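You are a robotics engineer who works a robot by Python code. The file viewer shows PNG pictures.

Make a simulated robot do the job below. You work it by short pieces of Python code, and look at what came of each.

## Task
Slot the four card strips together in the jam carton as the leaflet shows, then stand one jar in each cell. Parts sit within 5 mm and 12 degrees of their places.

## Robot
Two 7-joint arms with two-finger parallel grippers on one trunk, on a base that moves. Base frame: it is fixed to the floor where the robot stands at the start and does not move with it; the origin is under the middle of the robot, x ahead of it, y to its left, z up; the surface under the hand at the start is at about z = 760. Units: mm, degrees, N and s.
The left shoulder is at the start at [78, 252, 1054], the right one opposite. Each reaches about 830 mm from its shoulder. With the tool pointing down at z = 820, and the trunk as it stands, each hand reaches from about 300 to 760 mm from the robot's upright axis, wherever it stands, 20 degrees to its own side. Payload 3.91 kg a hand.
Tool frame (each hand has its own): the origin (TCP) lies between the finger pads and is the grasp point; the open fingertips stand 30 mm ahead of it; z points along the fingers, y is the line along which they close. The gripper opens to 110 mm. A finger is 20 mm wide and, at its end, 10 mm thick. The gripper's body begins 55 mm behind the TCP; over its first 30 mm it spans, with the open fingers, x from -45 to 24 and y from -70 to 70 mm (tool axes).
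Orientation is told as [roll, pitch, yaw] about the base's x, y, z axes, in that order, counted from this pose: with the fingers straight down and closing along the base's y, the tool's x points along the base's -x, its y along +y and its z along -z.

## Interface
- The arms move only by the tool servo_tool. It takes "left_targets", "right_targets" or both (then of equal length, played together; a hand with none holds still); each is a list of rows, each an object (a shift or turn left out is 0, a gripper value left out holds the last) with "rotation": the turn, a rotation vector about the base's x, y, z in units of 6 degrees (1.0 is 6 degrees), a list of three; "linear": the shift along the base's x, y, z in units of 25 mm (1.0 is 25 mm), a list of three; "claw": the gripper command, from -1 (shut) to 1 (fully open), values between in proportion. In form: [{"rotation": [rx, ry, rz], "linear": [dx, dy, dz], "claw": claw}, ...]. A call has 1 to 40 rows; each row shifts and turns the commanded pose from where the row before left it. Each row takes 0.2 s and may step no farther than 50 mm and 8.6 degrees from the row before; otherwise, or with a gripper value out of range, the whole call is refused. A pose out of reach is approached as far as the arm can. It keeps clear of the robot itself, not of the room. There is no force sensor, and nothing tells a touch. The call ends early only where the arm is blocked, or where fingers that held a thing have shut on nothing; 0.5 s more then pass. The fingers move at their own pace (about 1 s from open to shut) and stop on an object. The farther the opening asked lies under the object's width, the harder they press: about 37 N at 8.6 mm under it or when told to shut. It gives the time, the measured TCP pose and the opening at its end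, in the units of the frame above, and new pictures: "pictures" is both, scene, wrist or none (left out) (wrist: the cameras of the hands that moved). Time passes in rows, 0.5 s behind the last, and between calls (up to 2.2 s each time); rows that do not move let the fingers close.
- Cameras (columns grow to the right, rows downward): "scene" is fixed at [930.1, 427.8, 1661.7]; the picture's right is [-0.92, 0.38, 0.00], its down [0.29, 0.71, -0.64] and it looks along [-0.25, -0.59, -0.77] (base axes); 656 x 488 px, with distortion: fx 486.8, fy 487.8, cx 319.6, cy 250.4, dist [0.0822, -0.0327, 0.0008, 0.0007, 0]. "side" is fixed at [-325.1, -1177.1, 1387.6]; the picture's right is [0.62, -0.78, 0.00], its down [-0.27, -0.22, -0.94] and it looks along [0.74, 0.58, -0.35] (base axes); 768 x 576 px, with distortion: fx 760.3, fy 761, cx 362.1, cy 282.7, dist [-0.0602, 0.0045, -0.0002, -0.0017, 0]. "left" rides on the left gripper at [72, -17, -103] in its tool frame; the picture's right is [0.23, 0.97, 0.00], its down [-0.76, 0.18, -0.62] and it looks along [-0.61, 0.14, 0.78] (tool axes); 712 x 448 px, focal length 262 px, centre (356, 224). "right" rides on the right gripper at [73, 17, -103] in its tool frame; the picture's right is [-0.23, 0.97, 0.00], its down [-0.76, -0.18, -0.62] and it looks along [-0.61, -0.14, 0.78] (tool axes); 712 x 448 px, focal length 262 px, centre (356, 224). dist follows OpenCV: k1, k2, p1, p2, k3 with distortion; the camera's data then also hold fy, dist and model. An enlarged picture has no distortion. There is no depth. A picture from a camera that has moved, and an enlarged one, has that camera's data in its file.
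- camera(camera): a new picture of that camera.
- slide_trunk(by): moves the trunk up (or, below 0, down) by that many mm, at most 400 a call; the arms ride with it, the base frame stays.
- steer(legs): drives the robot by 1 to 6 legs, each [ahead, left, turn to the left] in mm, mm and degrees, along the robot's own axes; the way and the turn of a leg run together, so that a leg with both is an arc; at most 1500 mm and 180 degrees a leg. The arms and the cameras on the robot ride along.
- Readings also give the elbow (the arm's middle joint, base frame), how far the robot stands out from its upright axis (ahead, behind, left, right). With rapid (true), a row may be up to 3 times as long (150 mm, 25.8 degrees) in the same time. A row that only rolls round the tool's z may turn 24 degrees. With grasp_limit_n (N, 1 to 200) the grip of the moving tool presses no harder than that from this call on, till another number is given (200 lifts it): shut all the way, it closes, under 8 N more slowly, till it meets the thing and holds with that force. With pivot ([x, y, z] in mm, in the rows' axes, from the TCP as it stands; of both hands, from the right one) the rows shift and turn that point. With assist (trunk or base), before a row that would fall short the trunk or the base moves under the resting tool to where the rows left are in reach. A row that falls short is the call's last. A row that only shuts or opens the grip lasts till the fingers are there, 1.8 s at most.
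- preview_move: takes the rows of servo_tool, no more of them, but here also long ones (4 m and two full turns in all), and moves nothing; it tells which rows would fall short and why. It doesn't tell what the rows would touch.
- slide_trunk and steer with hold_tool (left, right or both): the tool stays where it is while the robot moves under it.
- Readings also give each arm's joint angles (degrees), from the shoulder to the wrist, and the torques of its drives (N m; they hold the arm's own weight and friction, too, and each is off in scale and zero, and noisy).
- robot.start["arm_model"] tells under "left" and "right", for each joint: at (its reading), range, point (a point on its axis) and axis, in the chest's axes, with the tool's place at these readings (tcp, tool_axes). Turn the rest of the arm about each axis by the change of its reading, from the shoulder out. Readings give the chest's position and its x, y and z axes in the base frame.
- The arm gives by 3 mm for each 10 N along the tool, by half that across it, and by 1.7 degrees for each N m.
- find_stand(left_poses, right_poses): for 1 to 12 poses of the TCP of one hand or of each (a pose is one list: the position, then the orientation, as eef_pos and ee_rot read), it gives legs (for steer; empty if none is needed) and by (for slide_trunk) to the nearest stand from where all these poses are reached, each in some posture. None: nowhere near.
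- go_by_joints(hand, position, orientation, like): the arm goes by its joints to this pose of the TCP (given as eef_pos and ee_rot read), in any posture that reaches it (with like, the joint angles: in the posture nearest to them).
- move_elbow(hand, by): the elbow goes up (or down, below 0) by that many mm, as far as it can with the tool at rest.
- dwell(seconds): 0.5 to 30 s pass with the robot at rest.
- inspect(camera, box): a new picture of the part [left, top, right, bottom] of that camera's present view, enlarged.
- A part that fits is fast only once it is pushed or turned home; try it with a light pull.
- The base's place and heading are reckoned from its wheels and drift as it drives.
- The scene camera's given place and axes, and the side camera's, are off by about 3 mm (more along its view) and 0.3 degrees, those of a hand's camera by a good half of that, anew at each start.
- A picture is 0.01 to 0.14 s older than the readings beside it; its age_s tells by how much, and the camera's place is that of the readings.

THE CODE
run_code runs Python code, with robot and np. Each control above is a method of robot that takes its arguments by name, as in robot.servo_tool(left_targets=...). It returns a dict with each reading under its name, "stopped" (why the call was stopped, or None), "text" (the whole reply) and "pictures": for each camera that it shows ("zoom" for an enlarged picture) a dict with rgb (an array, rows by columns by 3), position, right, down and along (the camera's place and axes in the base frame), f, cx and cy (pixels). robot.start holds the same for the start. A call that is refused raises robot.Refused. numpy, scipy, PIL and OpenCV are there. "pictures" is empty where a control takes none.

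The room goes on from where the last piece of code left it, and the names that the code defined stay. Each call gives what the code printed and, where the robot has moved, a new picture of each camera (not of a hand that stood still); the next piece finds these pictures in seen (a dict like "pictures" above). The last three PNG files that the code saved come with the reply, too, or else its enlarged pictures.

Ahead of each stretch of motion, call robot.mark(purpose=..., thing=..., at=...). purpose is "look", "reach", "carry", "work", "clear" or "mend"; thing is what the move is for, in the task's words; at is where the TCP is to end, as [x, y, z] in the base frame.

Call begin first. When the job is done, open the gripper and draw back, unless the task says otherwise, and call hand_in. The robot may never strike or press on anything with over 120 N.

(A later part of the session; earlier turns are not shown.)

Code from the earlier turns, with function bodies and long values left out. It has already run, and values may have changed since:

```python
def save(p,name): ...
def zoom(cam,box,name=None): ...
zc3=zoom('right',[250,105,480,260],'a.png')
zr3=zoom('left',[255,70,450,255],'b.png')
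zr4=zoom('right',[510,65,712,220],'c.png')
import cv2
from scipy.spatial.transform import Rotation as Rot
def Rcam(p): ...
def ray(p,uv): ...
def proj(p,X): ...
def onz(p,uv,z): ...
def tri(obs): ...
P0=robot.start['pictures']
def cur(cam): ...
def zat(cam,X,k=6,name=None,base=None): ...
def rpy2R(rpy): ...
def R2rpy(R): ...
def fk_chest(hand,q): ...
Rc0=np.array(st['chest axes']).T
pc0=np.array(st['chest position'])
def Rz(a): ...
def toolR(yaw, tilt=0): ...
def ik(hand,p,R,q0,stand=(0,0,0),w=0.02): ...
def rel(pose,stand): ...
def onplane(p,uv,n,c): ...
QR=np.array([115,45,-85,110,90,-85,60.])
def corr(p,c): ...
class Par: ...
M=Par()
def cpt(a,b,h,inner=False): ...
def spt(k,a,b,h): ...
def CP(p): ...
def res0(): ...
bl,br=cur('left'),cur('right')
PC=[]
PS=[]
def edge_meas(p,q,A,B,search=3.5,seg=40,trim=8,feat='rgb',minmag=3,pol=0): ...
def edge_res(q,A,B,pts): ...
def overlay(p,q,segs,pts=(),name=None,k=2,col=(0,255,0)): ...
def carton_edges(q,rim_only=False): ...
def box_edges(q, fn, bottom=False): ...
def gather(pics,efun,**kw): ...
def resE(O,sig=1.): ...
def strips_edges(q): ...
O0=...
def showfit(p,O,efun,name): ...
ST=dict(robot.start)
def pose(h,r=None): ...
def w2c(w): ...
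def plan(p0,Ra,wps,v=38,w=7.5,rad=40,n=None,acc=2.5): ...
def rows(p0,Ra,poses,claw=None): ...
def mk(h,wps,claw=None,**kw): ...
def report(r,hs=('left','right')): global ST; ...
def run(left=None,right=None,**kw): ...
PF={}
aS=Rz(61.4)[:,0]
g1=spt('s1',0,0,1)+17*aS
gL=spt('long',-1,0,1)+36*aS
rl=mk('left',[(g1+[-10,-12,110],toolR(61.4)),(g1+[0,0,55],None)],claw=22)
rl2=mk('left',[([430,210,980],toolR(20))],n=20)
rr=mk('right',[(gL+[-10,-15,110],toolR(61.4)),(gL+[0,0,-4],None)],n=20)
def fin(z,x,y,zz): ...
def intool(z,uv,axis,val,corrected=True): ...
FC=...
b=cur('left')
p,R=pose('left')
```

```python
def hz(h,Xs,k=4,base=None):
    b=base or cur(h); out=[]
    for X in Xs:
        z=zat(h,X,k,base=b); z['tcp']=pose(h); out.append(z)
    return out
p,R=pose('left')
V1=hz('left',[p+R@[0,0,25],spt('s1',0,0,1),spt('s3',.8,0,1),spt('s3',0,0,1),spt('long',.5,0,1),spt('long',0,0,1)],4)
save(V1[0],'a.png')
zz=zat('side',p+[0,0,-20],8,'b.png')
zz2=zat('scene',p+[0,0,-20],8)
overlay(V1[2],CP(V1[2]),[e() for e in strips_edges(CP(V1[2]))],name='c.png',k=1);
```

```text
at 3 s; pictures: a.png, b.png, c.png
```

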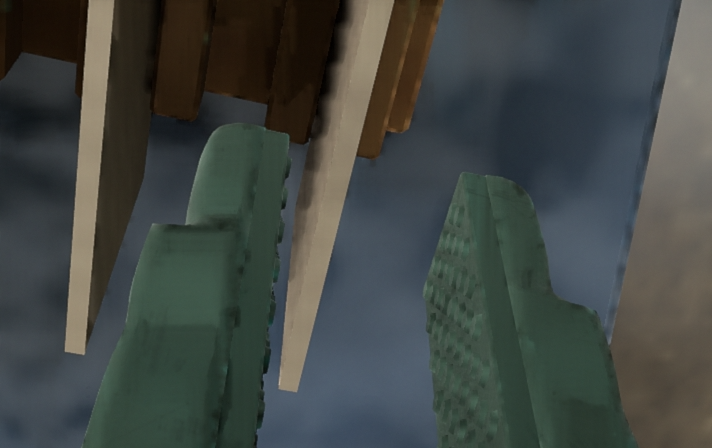

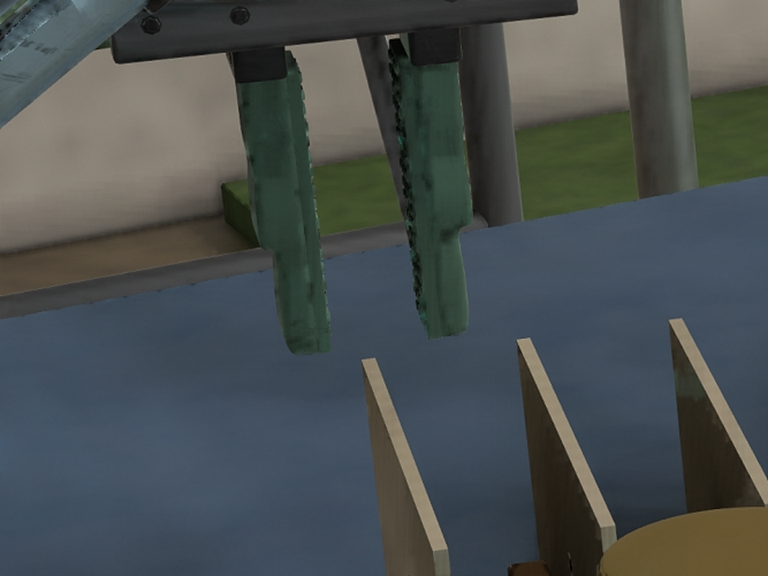

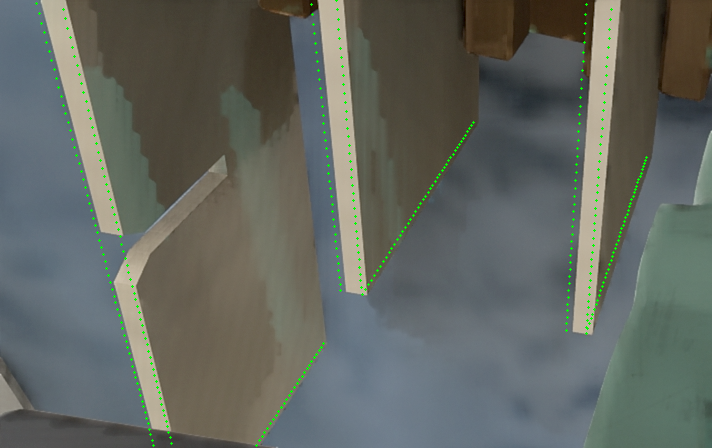

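```python
def orth(R): u,s,vt=np.linalg.svd(np.array(R,float)); return u@vt
RCT={'left':orth([[0.2268,0.974,0],[-0.762,0.1773,-0.623],[-0.6067,0.1415,0.7822]]),'right':orth([[-0.2268,0.974,0],[-0.762,-0.1773,-0.623],[-0.6067,-0.1415,0.7822]])}
PCT={'left':np.array([72.3,-16.8,-103.]),'right':np.array([72.7,17.2,-103.])}
for h in('left','right'): M.add('T'+h,np.zeros(6),[1.7,1.7,1.7,.2,.2,.2])
M.add('pad',[1.1,9.9,30],[.3,.1,.2])
def rv(x): return cv2.Rodrigues(np.radians(np.array(x,float)))[0]
STOP={}
M.add('drift',np.zeros(3),[1e-3,1e-3,1e-4])
def drift(p,R):
    d=M['drift']; Rd=rv([0,0,d[2]]); c=np.array([540,-385,0.]); return Rd@(p-c)+c+[d[0],d[1],0],Rd@R
def newstop(name,h,b,driven=False,sig=(.8,.12)):
    Rt=Rcam(b).T@RCT[h]; pt=b['position']-Rt@PCT[h]
    STOP[name]=dict(h=h,p=pt,R=Rt,driven=driven); M.add(name,np.zeros(6),[sig[0]]*3+[sig[1]]*3)
def tool(name):
    s=STOP[name]; p,R=s['p'],s['R']
    if s['driven']: p,R=drift(p,R)
    d=M[name]; return p+d[:3],rv(d[3:])@R
def CP(p):
    if 'stop' not in p: return corr(p,M[p['cam']])
    h=p['cam']; pt,Rt=tool(p['stop']); c=M['T'+h]; q=dict(p)
    q['position']=pt+Rt@(PCT[h]+c[:3]); q['right'],q['down'],q['along']=(Rt@rv(c[3:])@RCT[h].T).T; return q
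newstop('L0','left',bl); newstop('R0','right',br); newstop('L1','left',b)
for z in PC+PS+PF['left']+PF['right']+[zc3,zr3,zr4]:
    if z['cam'] in('left','right'): z['stop']='L0' if z['cam']=='left' else 'R0'
for z in V1: z['stop']='L1'
FO=[(z,z['stop'],uv,s,109.8) for h in FC for z,uv,s in FC[h]]
FO+=[(V1[0],'L1',(289.5,134),(1,-1),22.2),(V1[0],'L1',(461,171),(1,1),22.2),(V1[0],'L1',(422,290),(-1,1),22.2),(zz,'L1',(330,352),(1,1),22.2),(zz,'L1',(429,338),(1,-1),22.2)]
def resF():
    r=[]
    for z,sn,uv,s,w in FO:
        p,R=tool(sn); e,hw,tz=M['pad']; r+=list(proj(CP(z),p+R@[s[0]*hw,s[1]*(w/2+e),tz])-np.array(uv)-.5)
    return np.array(r)/1.
k1=['Tleft','Tright','L0','R0','L1','pad']
M.fit(k1,lambda:np.r_[res0(),resF()])
O1=gather(V1,strips_edges,search=9,minmag=8); M.fit(['L1'],lambda:np.r_[resF(),resE(O1,2)])
O1=gather(V1,strips_edges,search=3,minmag=6)
Osub=[(p,e,pts[::2]) for p,e,pts in O0 if len(pts)>1]
keysW=['scene','side','carton','cdim','table','long','s1','s2','s3','sdim','th']
M.fit(k1+keysW,lambda:np.r_[resF(),resE(Osub,1.5),resE(O1,2)]); M.show(k1+keysW); print(resF())
p,R=tool('L1'); print(p,R2rpy(R),'cam-based',STOP['L1']['p'],'reading',pose('left')[0])
g1=spt('s1',0,0,1)+17*aS; print(g1,'in tool',R.T@(g1-p), tool('L0')[0],tool('R0')[0])
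```

```text
Tleft [-0.83  0.23  2.89  0.05  0.01  0.07] +- [0.24 0.25 0.32 0.08 0.09 0.06]
Tright [-0.47 -1.22  0.74  0.05 -0.29 -0.09] +- [0.29 0.32 0.35 0.1  0.11 0.07]
L0 [ 0.11  0.56  0.23 -0.05 -0.03  0.03] +- [0.5  0.55 0.5  0.08 0.09 0.07]
R0 [-0.31 -0.55 -0.27  0.02 -0.11 -0.02] +- [0.57 0.59 0.53 0.09 0.1  0.08]
L1 [ 0.27 -0.11 -0.14 -0.03  0.02  0.08] +- [0.54 0.58 0.47 0.09 0.09 0.07]
pad [ 0.9   9.82 29.96] +- [0.09 0.04 0.19]
scene [ 0.05  0.88  3.5  -0.15 -0.15 -0.09] +- [1.38 1.22 1.6  0.05 0.07 0.07]
side [-1.74 -0.51  0.33  0.1   0.15 -0.08] +- [1.56 0.97 2.07 0.04 0.06 0.04]
carton [ 541.94 -384.53    4.86] +- [0.62 0.64 0.07]
cdim [156.73 307.52  75.54] +- [0.25 0.49 0.16]
table [760.41] +- [0.62]
long [605.8   19.53  61.37   0.13] +- [0.62 0.62 0.06 0.16]
s1 [500.47  76.89  61.38   0.12] +- [0.57 0.64 0.07 0.09]
s2 [535.53  57.71  61.39   0.25] +- [0.57 0.62 0.07 0.12]
s3 [570.71  38.71  61.42   0.37] +- [0.58 0.59 0.07 0.14]
sdim [  297.93   147.3  -6081.55  6923.38] +- [   0.71    0.37 2294.96 2294.95]
th [3.64 3.32] +- [0.02 0.05]
[-0.  -0.8 -0.1  0.2 -0.9 -0.2 -0.4  1.7 -0.5 -0.2  0.9  0.5  0.1  0.2 -0.1 -0.4 -0.4  0.3  1.3  0.3  2.4 -1.1  0.5 -0.7 -0.7  1. ]
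[508.5  95.3 896.9] [ 0.1  0.  61.3] cam-based [508.2  95.4 897. ] reading [508.7  95.  896.1]
[508.6  91.8 841.8] in tool [ 3.  -1.9 55.1] [ 432.4   -9.9 1111.2] [ 366.6 -362.4 1097.6]
at 3 s; pictures: none, as the robot has not moved
```

```python
top=M['sdim'][2]+M['sdim'][3]; M.add('sdim',[298,147.3,69.8,top-69.8],[5,5,.3,5])
def rel_rows(dps,drots=None,claw=None):
    out=[]
    for i,d in enumerate(dps):
        r={'linear':[float(x)/25 for x in d]}
        if drots is not None and i<len(drots): r['rotation']=[float(x)/6 for x in drots[i]]
        if claw is not None and i==0: r['claw']=w2c(claw)
        out.append(r)
    return out
def mkf(pR,wps,claw=None,**kw): return rows(*pR,plan(*pR,wps,**kw),claw)
rl=mkf(tool('L1'),[(g1+[0,0,35],toolR(61.38)),(g1+[0,0,-4],None)],v=20,acc=2)
r=run(left=rl+[{},{'claw':-1}])
b=cur('left'); newstop('L2','left',b); print(tool('L2')[0],R2rpy(tool('L2')[1]))
```

```text
t 4.7 stopped None base [-1.0, 1.3, -0.0] chest [60.4, 0.3, 1064.9]
left [506.4, 91.4, 838.6] [0.1, -0.1, 61.2] w 2.6 q [125.9, 26.3, -98.6, 99.5, -88.3, 82.5, -45.9] elbow [387.0, 371.7, 1067.0] 
   tq [17.57, 0.01, 8.48, -1.45, -0.09, -0.04, -0.22]
[508.8  90.9 837.2] [ 0.1 -0.  61.3]
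at 5 s; pictures: scene, left, side
```

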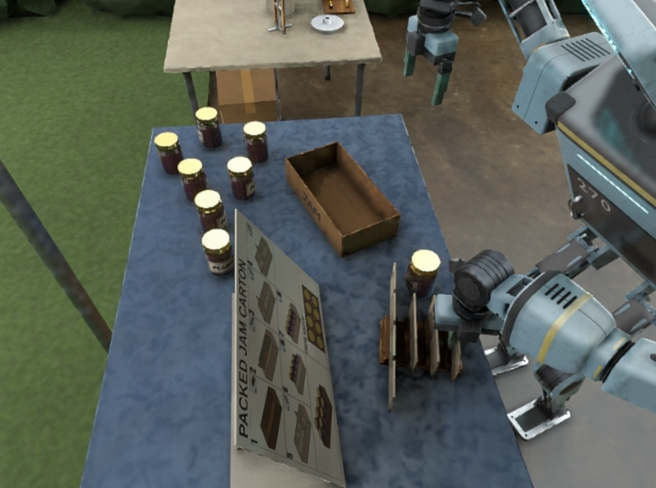

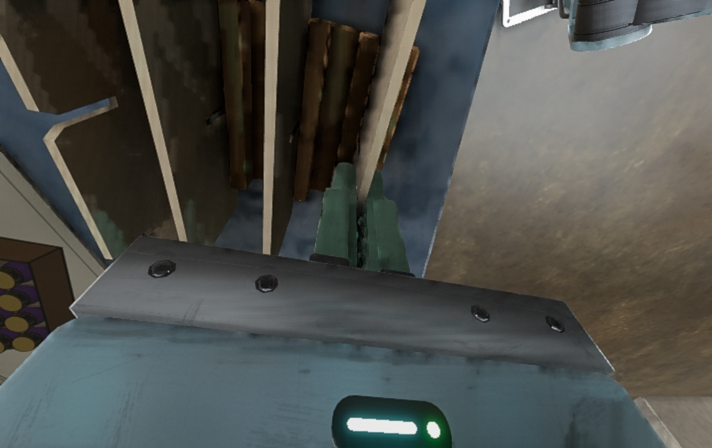

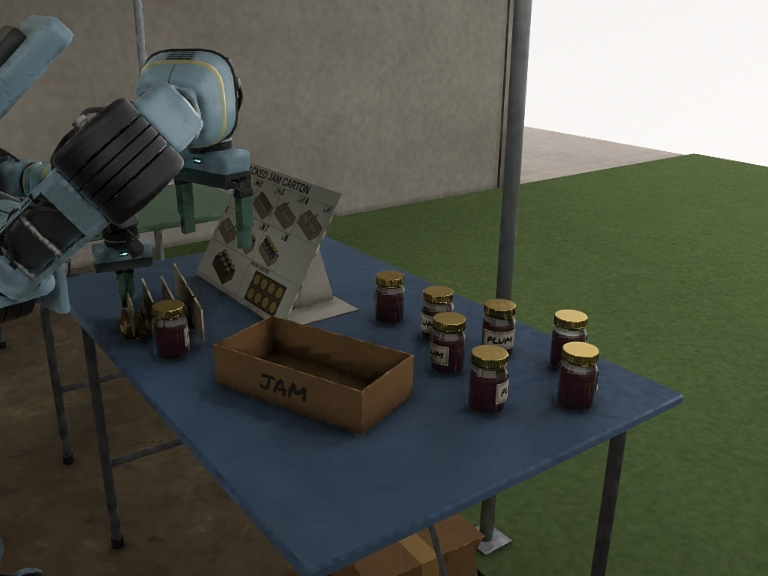

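```python
NS=[2]
def here(h,driven=None):
    if driven is None: driven=DRIVEN[0]
    NS[0]+=1; name=h[0].upper()+str(NS[0]); b=cur(h); newstop(name,h,b,driven); STOP[name]['b']=b; CUR[h]=name; return name
def hv(name,Xs,k=4):
    s=STOP[name]; out=[]
    b=dict(s['b']); b['cam']=s['h']; b['stop']=name; q=CP(b)
    for X in Xs:
        z=zat(s['h'],X,k,base=q); z['stop']=name; out.append(z)
    return out
def fv(cam,Xs,k=6):
    b=corr(P0[cam],M[cam]); return [zat(cam,X,k,base=b) for X in Xs]
DRIVEN=[False]; CUR={'left':'L2','right':'R0'}; STOP['L2']['b']=b; STOP['R0']['b']=br
V2=hv('L2',[spt('s2',0,0,1),spt('s3',0,0,1),spt('long',0,0,1),spt('long',.3,0,1),spt('s1',-.2,0,1)],3)
rl=mkf(tool('L2'),[(tool('L2')[0]+[0,0,95],None),([432,215,985],toolR(25))],rad=30)
robot.mark(purpose='carry',thing='first short card strip',at=[432,215,985])
r=run(left=rl)
gL=spt('long',-1,0,1)+36*aS
qa=np.array(ST['right_joint angles']); qb=ik('right',gL+[-6,-10,145],toolR(61.4),QR)[0]; print(qb)
for u in np.linspace(0,1,9):
    p,R,pts=fk_chest('right',qa+(qb-qa)*u); print(Rc0@p+pc0,R2rpy(Rc0@R),Rc0@pts[3]+pc0)
```

```text
t 7.1 stopped None base [-1.0, 1.3, -0.0] chest [60.7, -0.4, 1066.9]
left [429.6, 215.2, 987.6] [-0.2, 0.4, 25.0] w 2.4 q [137.5, 50.7, -84.9, 119.5, -73.2, 99.4, -84.4] elbow [303.7, 491.8, 1117.9] 
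   tq [14.33, -1.93, 7.51, -2.86, -0.09, 0.04, -0.17]
[140.9  22.2 -94.9  85.6 106.5 -93.3   1.7]
[ 365.6 -362.4 1095.9] [ 0.1  0.1 -0. ] [ 109.  -527.3 1240.3]
[ 370.5 -416.8 1075.3] [12.3 -2.9 -5.1] [  81.5 -563.6 1173.7]
[ 388.  -437.2 1035.7] [24.  -4.2 -5.3] [  87.5 -582.3 1101.5]
[ 421.7 -417.8  994.6] [33.1 -5.3 -0.4] [ 125.7 -582.  1039.9]
[ 463.3 -362.8  967. ] [37.9 -7.3  9. ] [ 187.3 -563.  1002.9]
[ 499.6 -285.1  957.7] [36.9 -9.8 21.6] [ 258.1 -527.1  998.4]
[ 522.3 -202.7  961.6] [ 29.5 -10.7  36.2] [ 322.4 -477.  1026.9]
[ 534.1 -133.5  971.2] [16.5 -7.8 50.6] [ 366.5 -416.6 1081.6]
[545.7 -89.6 986.8] [-0.  -0.  61.4] [ 381.7 -349.7 1150.7]
at 7 s; pictures: scene, left, side, 236_zoom.png, 237_zoom.png, 238_zoom.png
```

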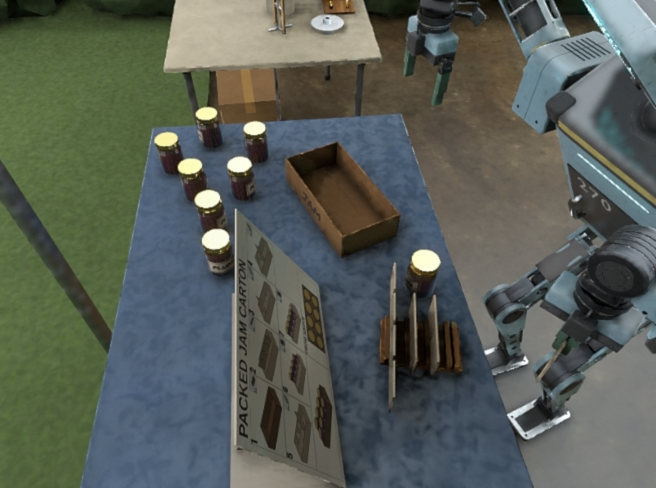

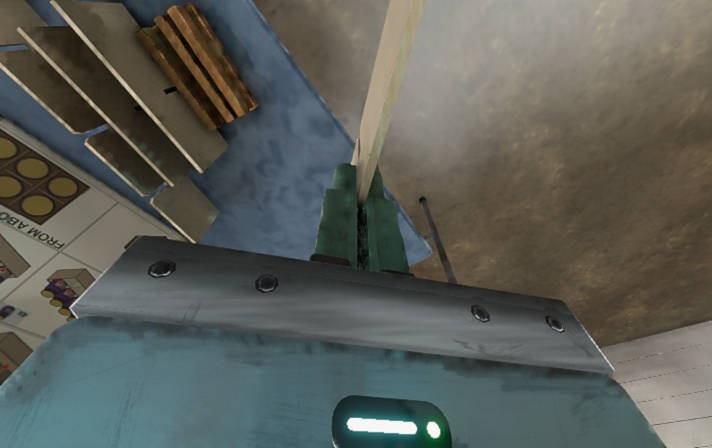

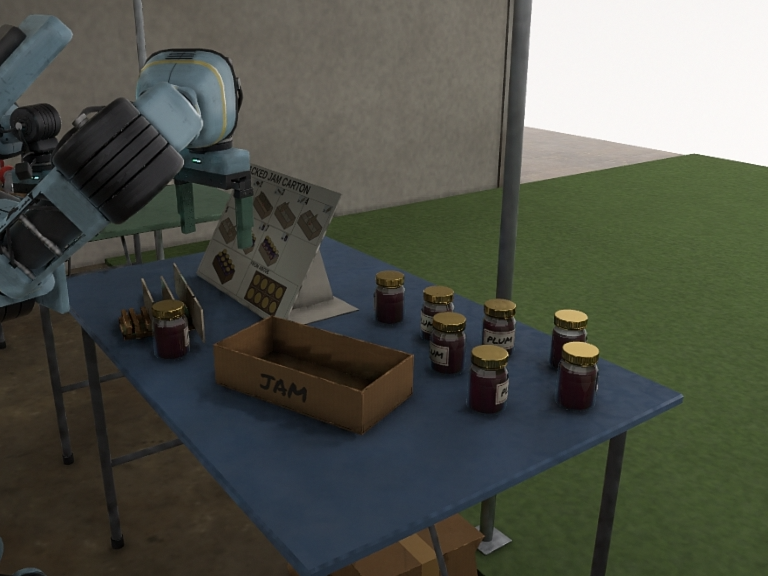

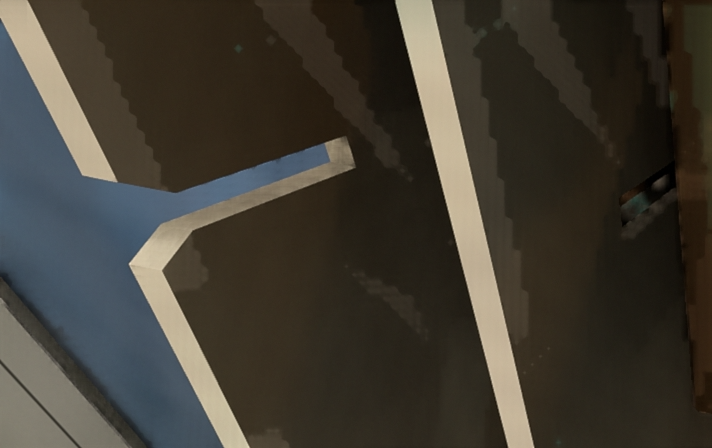

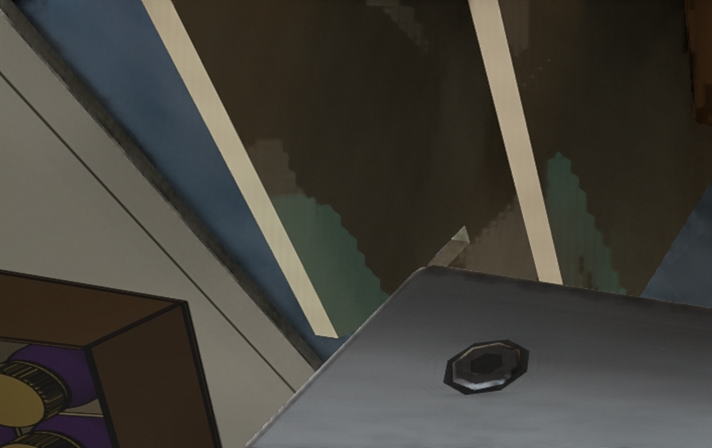

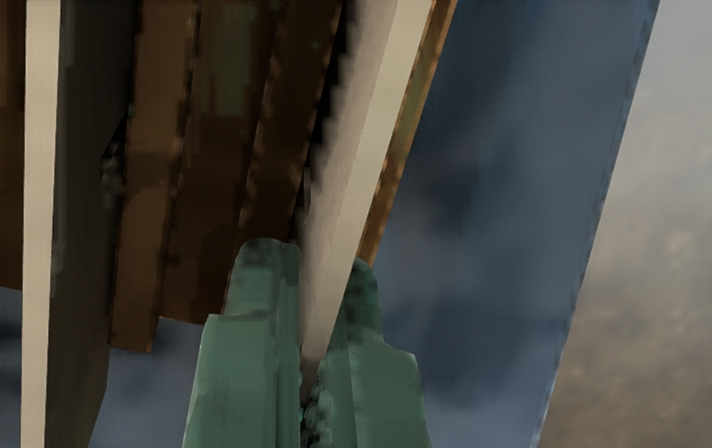

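```python
fl=lambda a:[float(x) for x in a]
robot.mark(purpose='reach',thing='long card strip',at=fl(gL+[0,0,-4]))
r=robot.go_by_joints(hand='right',position=fl(gL+[-6,-10,145]),orientation=[0,0,61.4],like=fl(qb)); report(r,['right'])
n=here('right'); print(tool(n)[0],R2rpy(tool(n)[1]))
if r['stopped'] is None:
    r=run(right=mkf(tool(n),[(gL+[0,0,60],toolR(61.38))],claw=18,v=28))
    n=here('right'); print(tool(n)[0],R2rpy(tool(n)[1]),gL)
```

```text
t 12.6 stopped None base [-1.0, 1.3, -0.0] chest [63.5, 0.0, 1064.0]
right [546.5, -90.4, 987.1] [0.3, 0.0, 61.4] w 109.7 q [138.0, 22.4, -90.8, 85.7, 103.9, -96.0, 2.6] elbow [387.9, -350.7, 1138.0] 
   tq [16.59, -0.02, 4.98, -1.67, -0.12, -0.11, 0.01]
[547.7 -87.4 987.8] [ 0.3  0.  61.4]
t 14.2 stopped None base [-1.0, 1.3, -0.0] chest [61.6, 0.1, 1060.2]
right [549.6, -80.8, 900.9] [-0.1, 0.0, 61.2] w 17.9 q [131.8, 21.8, -95.5, 88.1, 98.1, -88.2, 4.4] elbow [394.0, -344.2, 1098.1] 
   tq [16.33, 0.68, 5.19, -1.09, -0.11, 0.05, -0.01]
[549.9 -78.7 900.2] [-0.2 -0.  61.3] [551.6 -79.6 841.8]
at 14 s; pictures: scene, right, side
```

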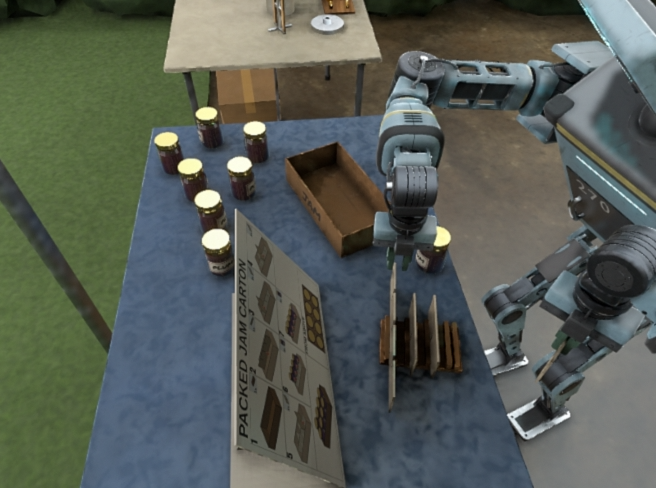

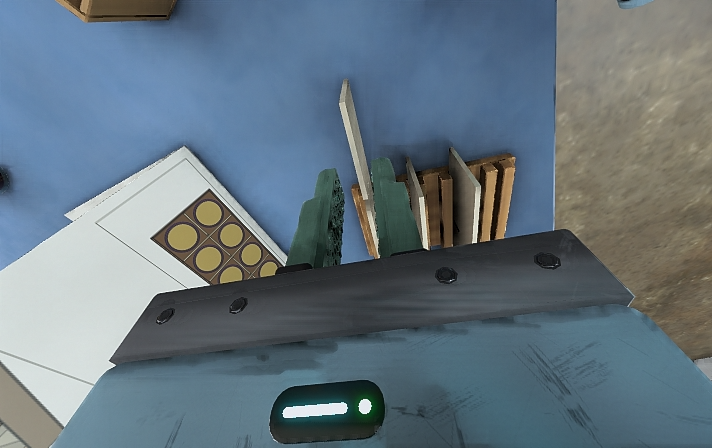

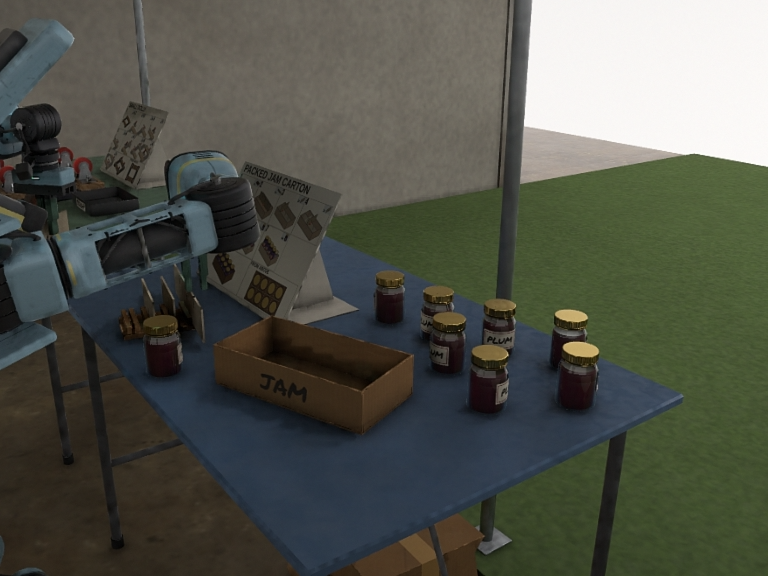

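```python
zh1=fv('scene',[[450,-130,830]],5)[0]; zh2=fv('side',[[450,-130,820]],5)[0]; save(zh1,'a.png'); save(zh2,'b.png')
zq=fv('side',[cpt(0,0,.5)],3.3)[0]; overlay(zq,CP(zq),[e() for e in carton_edges(CP(zq))],name='c.png',k=1);
print(r['text'])
```

```text
t: 14.2
left_eef_pos: [429.7, 214.7, 987.1]
left_ee_rot: [-0.1, 0.3, 25.1]
left_gripper_width: 2.4
left_joint angles: [139.5, 50.6, -86.2, 119.2, -72.2, 99.0, -84.4]
left_joint torques: [13.39, -2.04, 7.55, -3.04, -0.1, -0.05, -0.23]
left_elbow: [301.8, 490.3, 1119.3]
right_eef_pos: [549.6, -80.8, 900.9]
right_ee_rot: [-0.1, 0.0, 61.2]
right_gripper_width: 17.9
right_joint angles: [131.8, 21.8, -95.5, 88.1, 98.1, -88.2, 4.4]
right_joint torques: [16.33, 0.68, 5.19, -1.09, -0.11, 0.05, -0.01]
right_elbow: [394.0, -344.2, 1098.1]
right joints allow a turn about the tool's z of: [170.0, -170.0]
trunk travel left (down, up): [-316.0, 198.0]
robot x, y, heading: [-1.0, 1.3, -0.0]
stands out: [610.0, 314.0, 556.0, 415.0]
chest position: [61.6, 0.1, 1060.2]
chest axes: [[0.8391, 0.0, -0.544], [0.0, 1.0, 0.0], [0.544, 0.0, 0.8391]]
at 14 s; pictures: a.png, b.png, c.png
```

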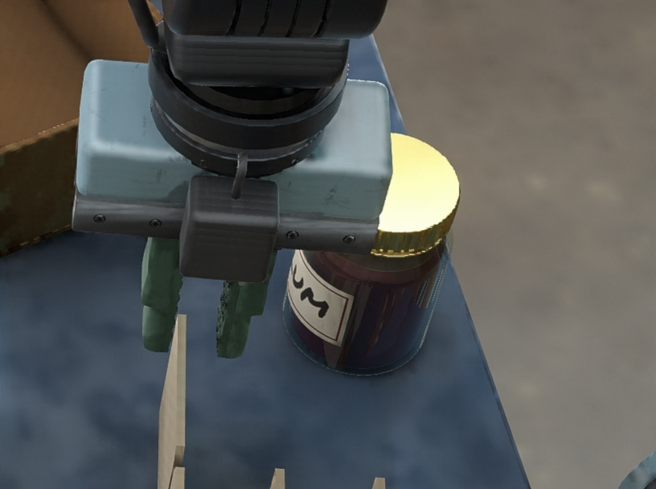

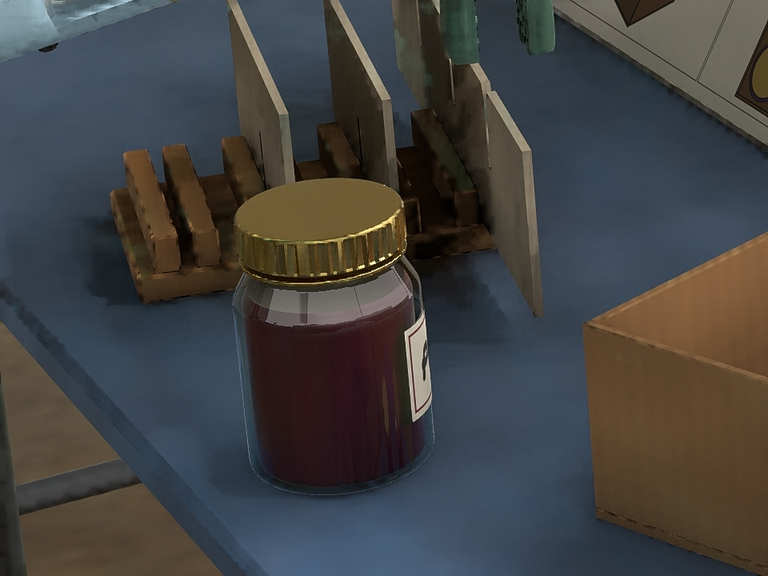

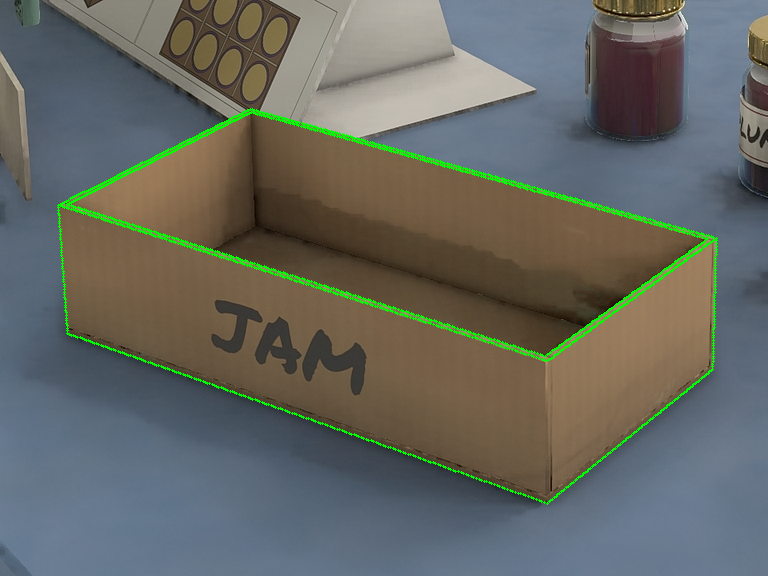

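```python
XH=onz(CP(zh2),(320.5,211.5),860); print('H',XH); M.add('jH',XH[:2])
RACK=['long','s2','s3']
def strips_edges(q): return sum([box_edges(q,lambda a,b,h,k=k:spt(k,a,b,h)) for k in RACK],[])
def all_edges(q): return strips_edges(q)+carton_edges(q)
n=CUR['right']; p,R=tool(n)
V3=hv(n,[spt('long',-.95,0,.8),p+R@[0,0,22],spt('s2',-.8,0,1),cpt(1,1,.3)],4)
save(V3[1],'a.png')
def refine(pics,efun,keys,searches=(8,4,3),extra=lambda:np.zeros(0),sig=1.5,minmag=5,**kw):
    for s in searches:
        O=gather(pics,efun,search=s,minmag=minmag,**kw); M.fit(keys,lambda:np.r_[extra(),resE(O,sig)])
    e=resE(O); print('n',len(e),'rms',e.std().round(2),'med',np.median(np.abs(e)).round(2)); M.show(keys); return O
O3=refine(V3,all_edges,[n])
showfit(V3[0],O3,all_edges,'b.png')
p,R=tool(n); print(p,R2rpy(R),'grasp in tool',R.T@(gL-p))
def finger_segs(name,w):
    p,R=tool(name); e,hw,tz=M['pad']; S_=[]
    for s in(-1,1):
        y=s*(w/2+e)
        S_+=[(p+R@[a*hw,y,tz],p+R@[a*hw,y,-10]) for a in(-1,1)]+[(p+R@[-hw,y,tz],p+R@[hw,y,tz])]
    return S_
overlay(zh1,CP(zh1),finger_segs(n,17.9)+[e() for e in strips_edges(CP(zh1))],name='c.png');
overlay(V3[1],CP(V3[1]),finger_segs(n,17.9),name='a.png');
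# slot geometry from the left camera's close picture
O2=refine(V2[:4],strips_edges,['L2'])
q=CP(V2[2]); nn=Rz(M['long'][2])[:,1]; c0=spt('long',0,1,1)
for uv in[(117,181),(177,192),(345,136),(355,168),(193,230),(163,270)]:
    X=onplane(q,np.array(uv)+.5,nn,nn@c0); print((X-c0)@aS,X[2]-c0[2])
```

```text
H [ 422.3 -133.1  860. ]
n 83 rms 0.75 med 0.31
R4 [ 0.36 -1.14  0.35  0.09 -0.08  0.21] +- [0.14 0.18 0.19 0.07 0.09 0.05]
[550.2 -79.8 900.5] [-0.2 -0.1 61.5] grasp in tool [-0.7 -1.  58.7]
n 132 rms 0.13 med 0.09
L2 [-0.46 -0.11  0.18 -0.05 -0.01 -0.01] +- [0.23 0.35 0.2  0.09 0.11 0.06]
-5.4871943589076295 0.09614098553379335
-2.409374481988156 -6.1281459444950315
-2.3529764232461736 -35.104986740919
2.3805951432470693 -35.0937951466758
2.3217057388261044 -5.966905175580564
5.368220700017523 -0.11198297987016304
at 14 s; pictures: b.png, c.png, a.png
```

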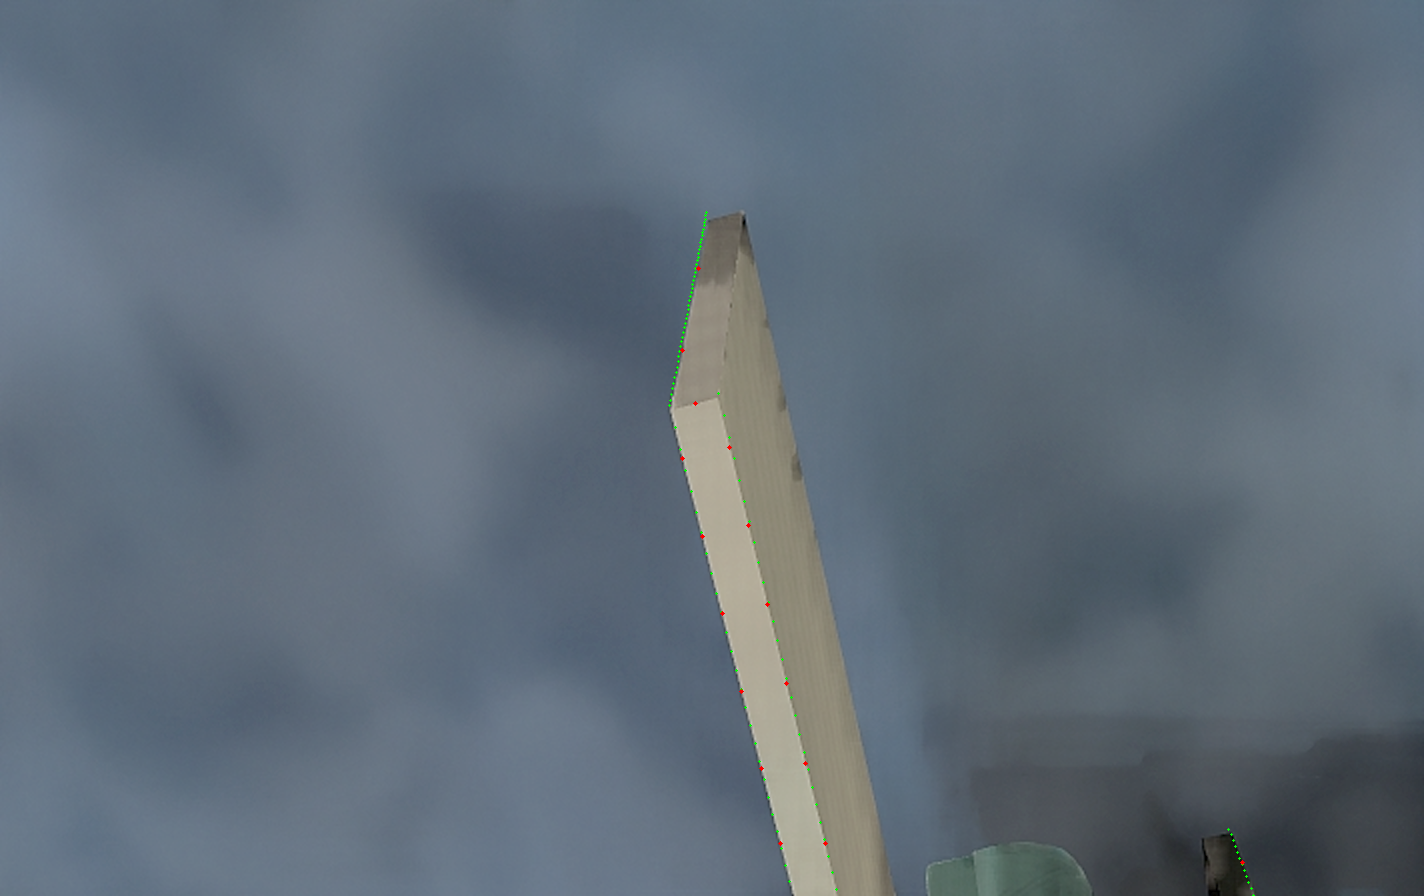

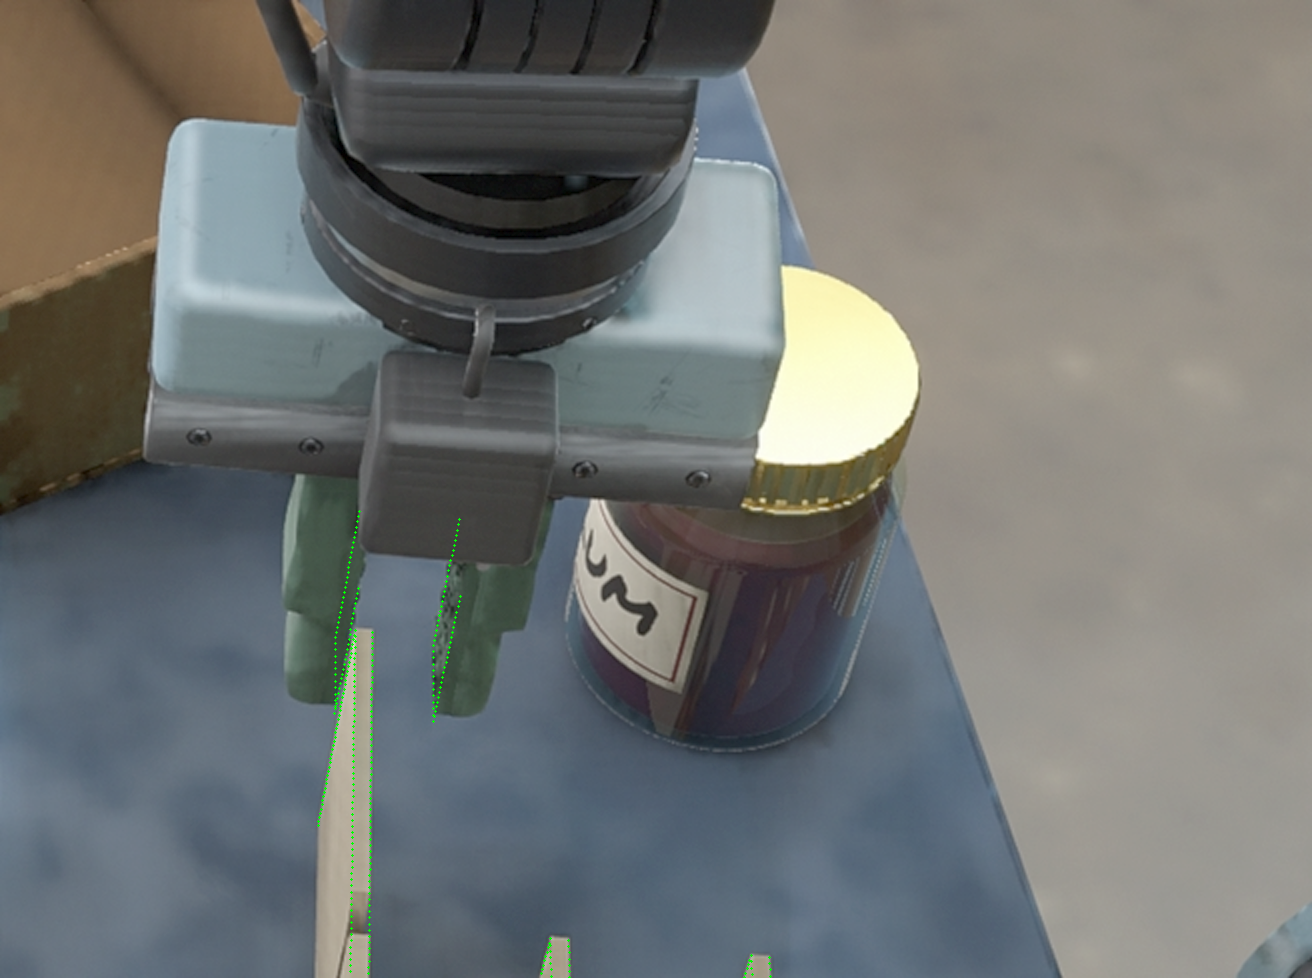

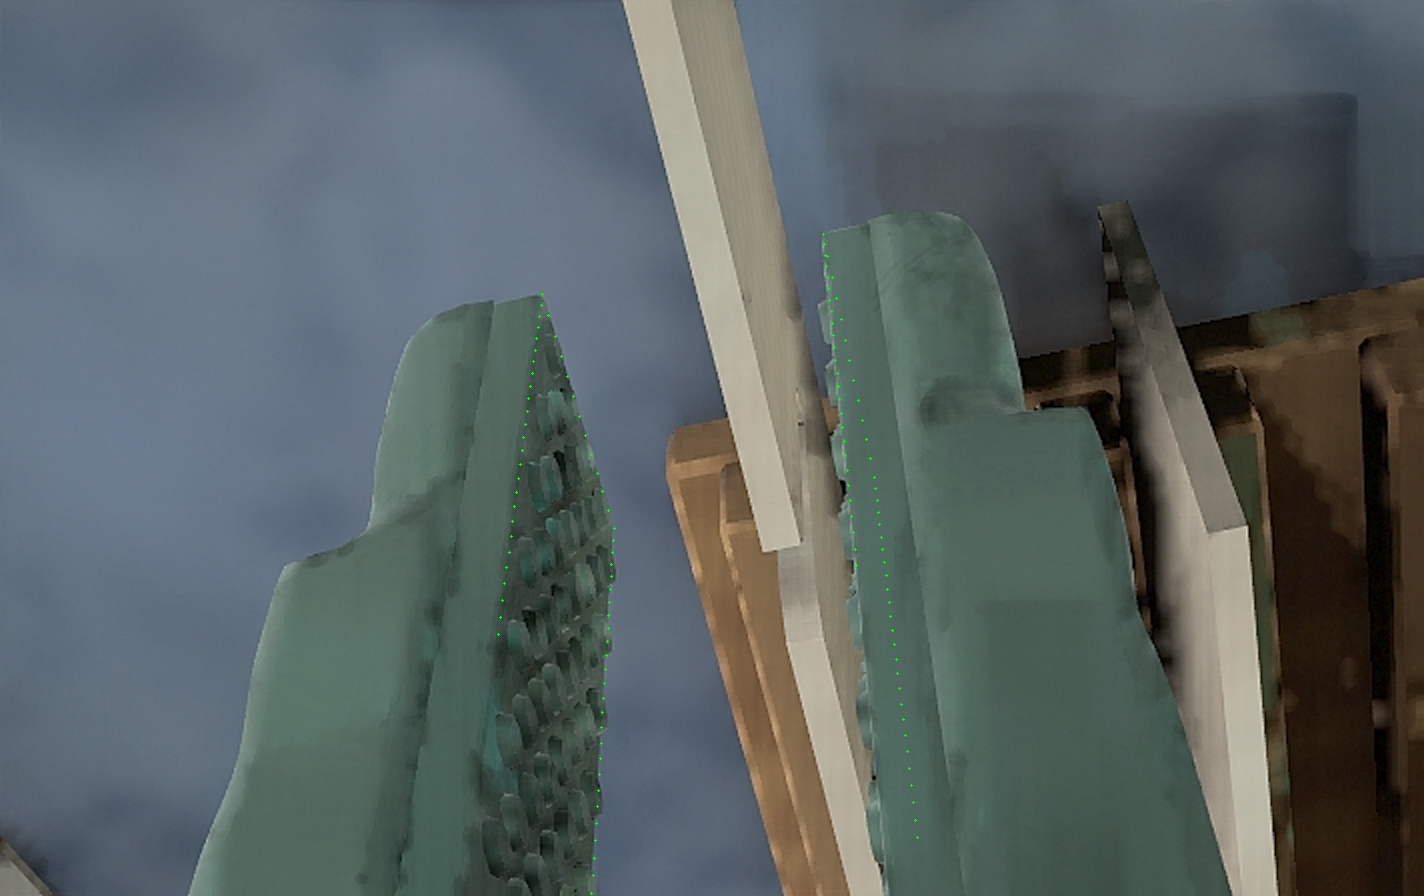

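```python
r=run(right=mkf(tool(n),[(gL+[0,0,35],toolR(61.38)),(gL+[0,0,-5],None)],v=20,acc=2)+[{},{'claw':-1}])
n=here('right'); p,R=tool(n); print(p,R2rpy(R))
V4=hv(n,[spt('long',-.95,0,.8),spt('s2',-.8,0,1),cpt(1,1,.3)],3.5)
zq=fv('scene',[spt('long',0,0,.5)],3.3)[0]; overlay(zq,CP(zq),[e() for e in strips_edges(CP(zq))],name='c.png',k=2);
```

```text
t 16.0 stopped None base [-1.0, 1.3, -0.0] chest [62.7, -0.5, 1064.2]
right [550.0, -79.8, 836.9] [-0.1, 0.1, 61.2] w 2.4 q [125.7, 21.6, -98.5, 87.9, 92.9, -82.7, 4.6] elbow [398.3, -346.1, 1063.6] 
   tq [16.93, 0.07, 5.27, -0.88, -0.03, -0.08, -0.03]
[552.3 -79.3 838.2] [-0.1  0.1 61.4]
at 16 s; pictures: scene, right, side, c.png
```

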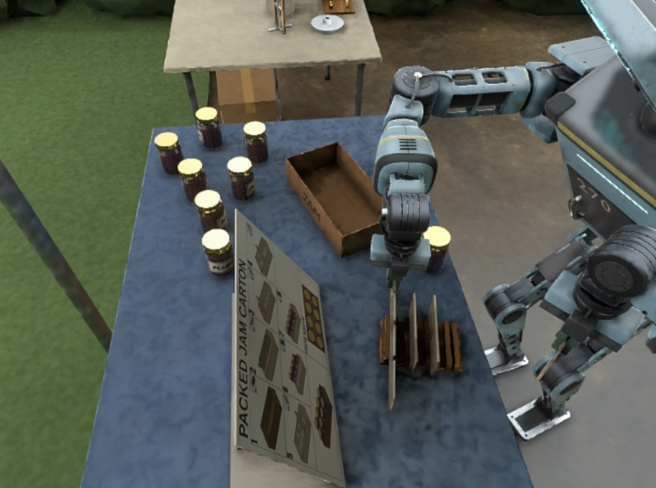

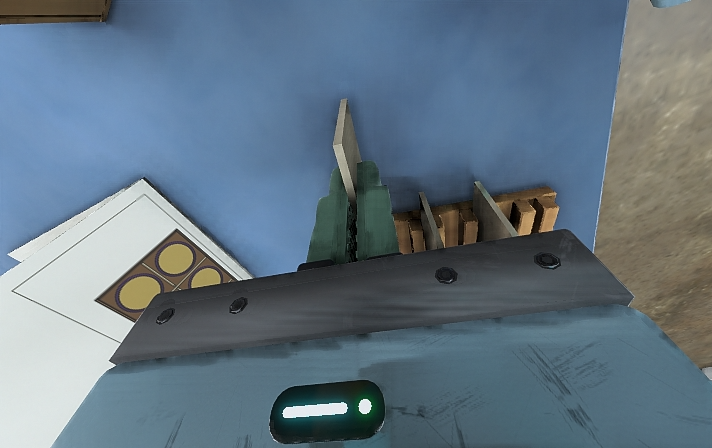

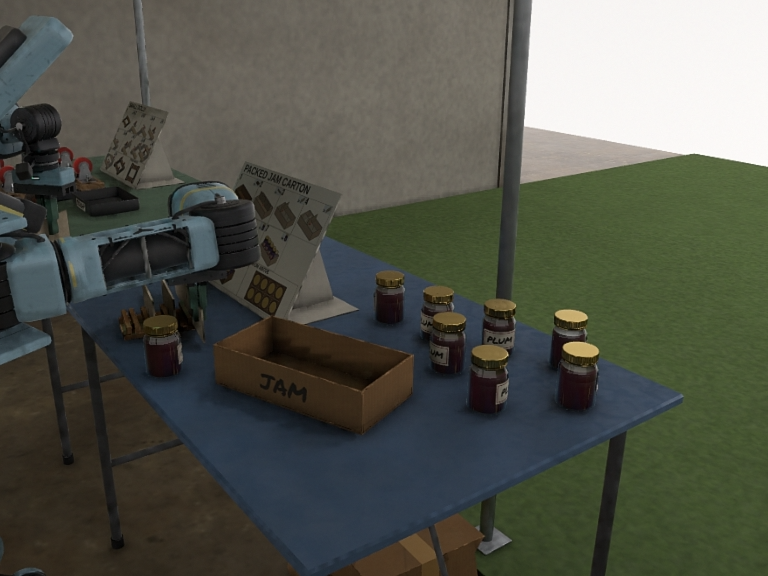

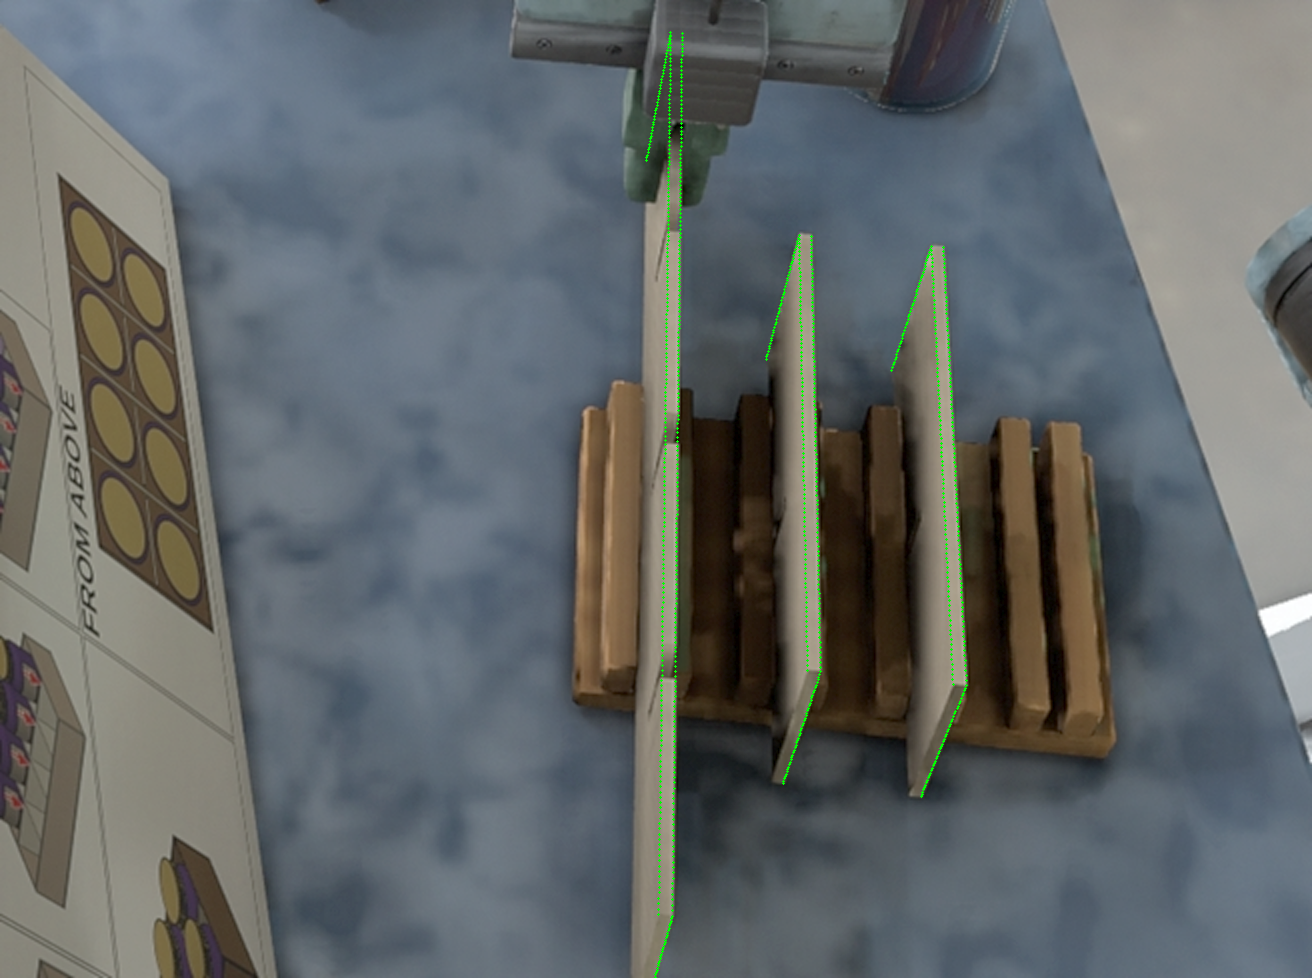

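```python
RACK=['s2','s3']
O4=refine(V4,all_edges,[n]); p,R=tool(n)
# held strips: pose in tool frame (centre of top edge, small turns)
def inhand_init(k,name):
    p,R=tool(name); c=R.T@(spt(k,0,0,1)-p); print(k,'in hand',c)
    M.add('h'+k,[c[0],0,c[2],0,0,0],[1.5,.4,1.5,.3,1,.15])
inhand_init('long',n); inhand_init('s1','L2')
stand=(150,-365,3)
for ps in[([*M['jH'],875],0,-25),([*M['jH'],985],0,-25),([*M['jH'],875],-10,-20),([570,-268,880],-20,-25)]:
    q,e,m=ik('left',ps[0],toolR(ps[1],ps[2]),np.array(ST['left_joint angles']),stand); r=robot.find_stand(left_poses=[rel(ps,stand)]); print(q.round(),round(e,1),r['legs'],r['by'])
rr=mkf((p,R),[(p+[0,0,115],None),([394,-153,968],toolR(91.9))],rad=35,v=34)
pv=robot.preview_move(right_targets=rr)['text']; print(len(rr),pv)
if 'every row' in pv:
    robot.mark(purpose='carry',thing='long card strip',at=[551.5,-497,829])
    r=run(right=rr)
```

```text
n 14 rms 0.48 med 0.34
R5 [-0.1   0.97  0.51 -0.07  0.    0.12] +- [0.14 0.33 0.56 0.1  0.11 0.1 ]
long in hand [-111.6   -0.5   -3.3]
s1 in hand [15.9  0.2 -4.4]
[ 129.   56.  -98.  137.  -66.   91. -103.] 0.0 [] 0.0
[ 141.   55.  -88.  134.  -46.  100. -100.] 0.0 [] 0.0
[ 131.   54.  -99.  140.  -70.   91. -108.] 0.0 [] 0.0
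[ 134.   18. -105.   97.  -61.   93. -128.] 0.0 [] 0.0
11 every row is in reach
t 18.7 stopped None base [-1.0, 1.3, -0.0] chest [61.7, -0.4, 1061.9]
right [392.6, -158.4, 965.6] [0.2, 0.1, 91.6] w 2.4 q [137.9, 43.1, -86.4, 126.0, 107.4, -94.7, -7.7] elbow [331.6, -459.8, 1120.7] 
   tq [11.72, -1.44, 4.39, -2.85, -0.12, 0.02, 0.02]
at 19 s; pictures: scene, right, side
```

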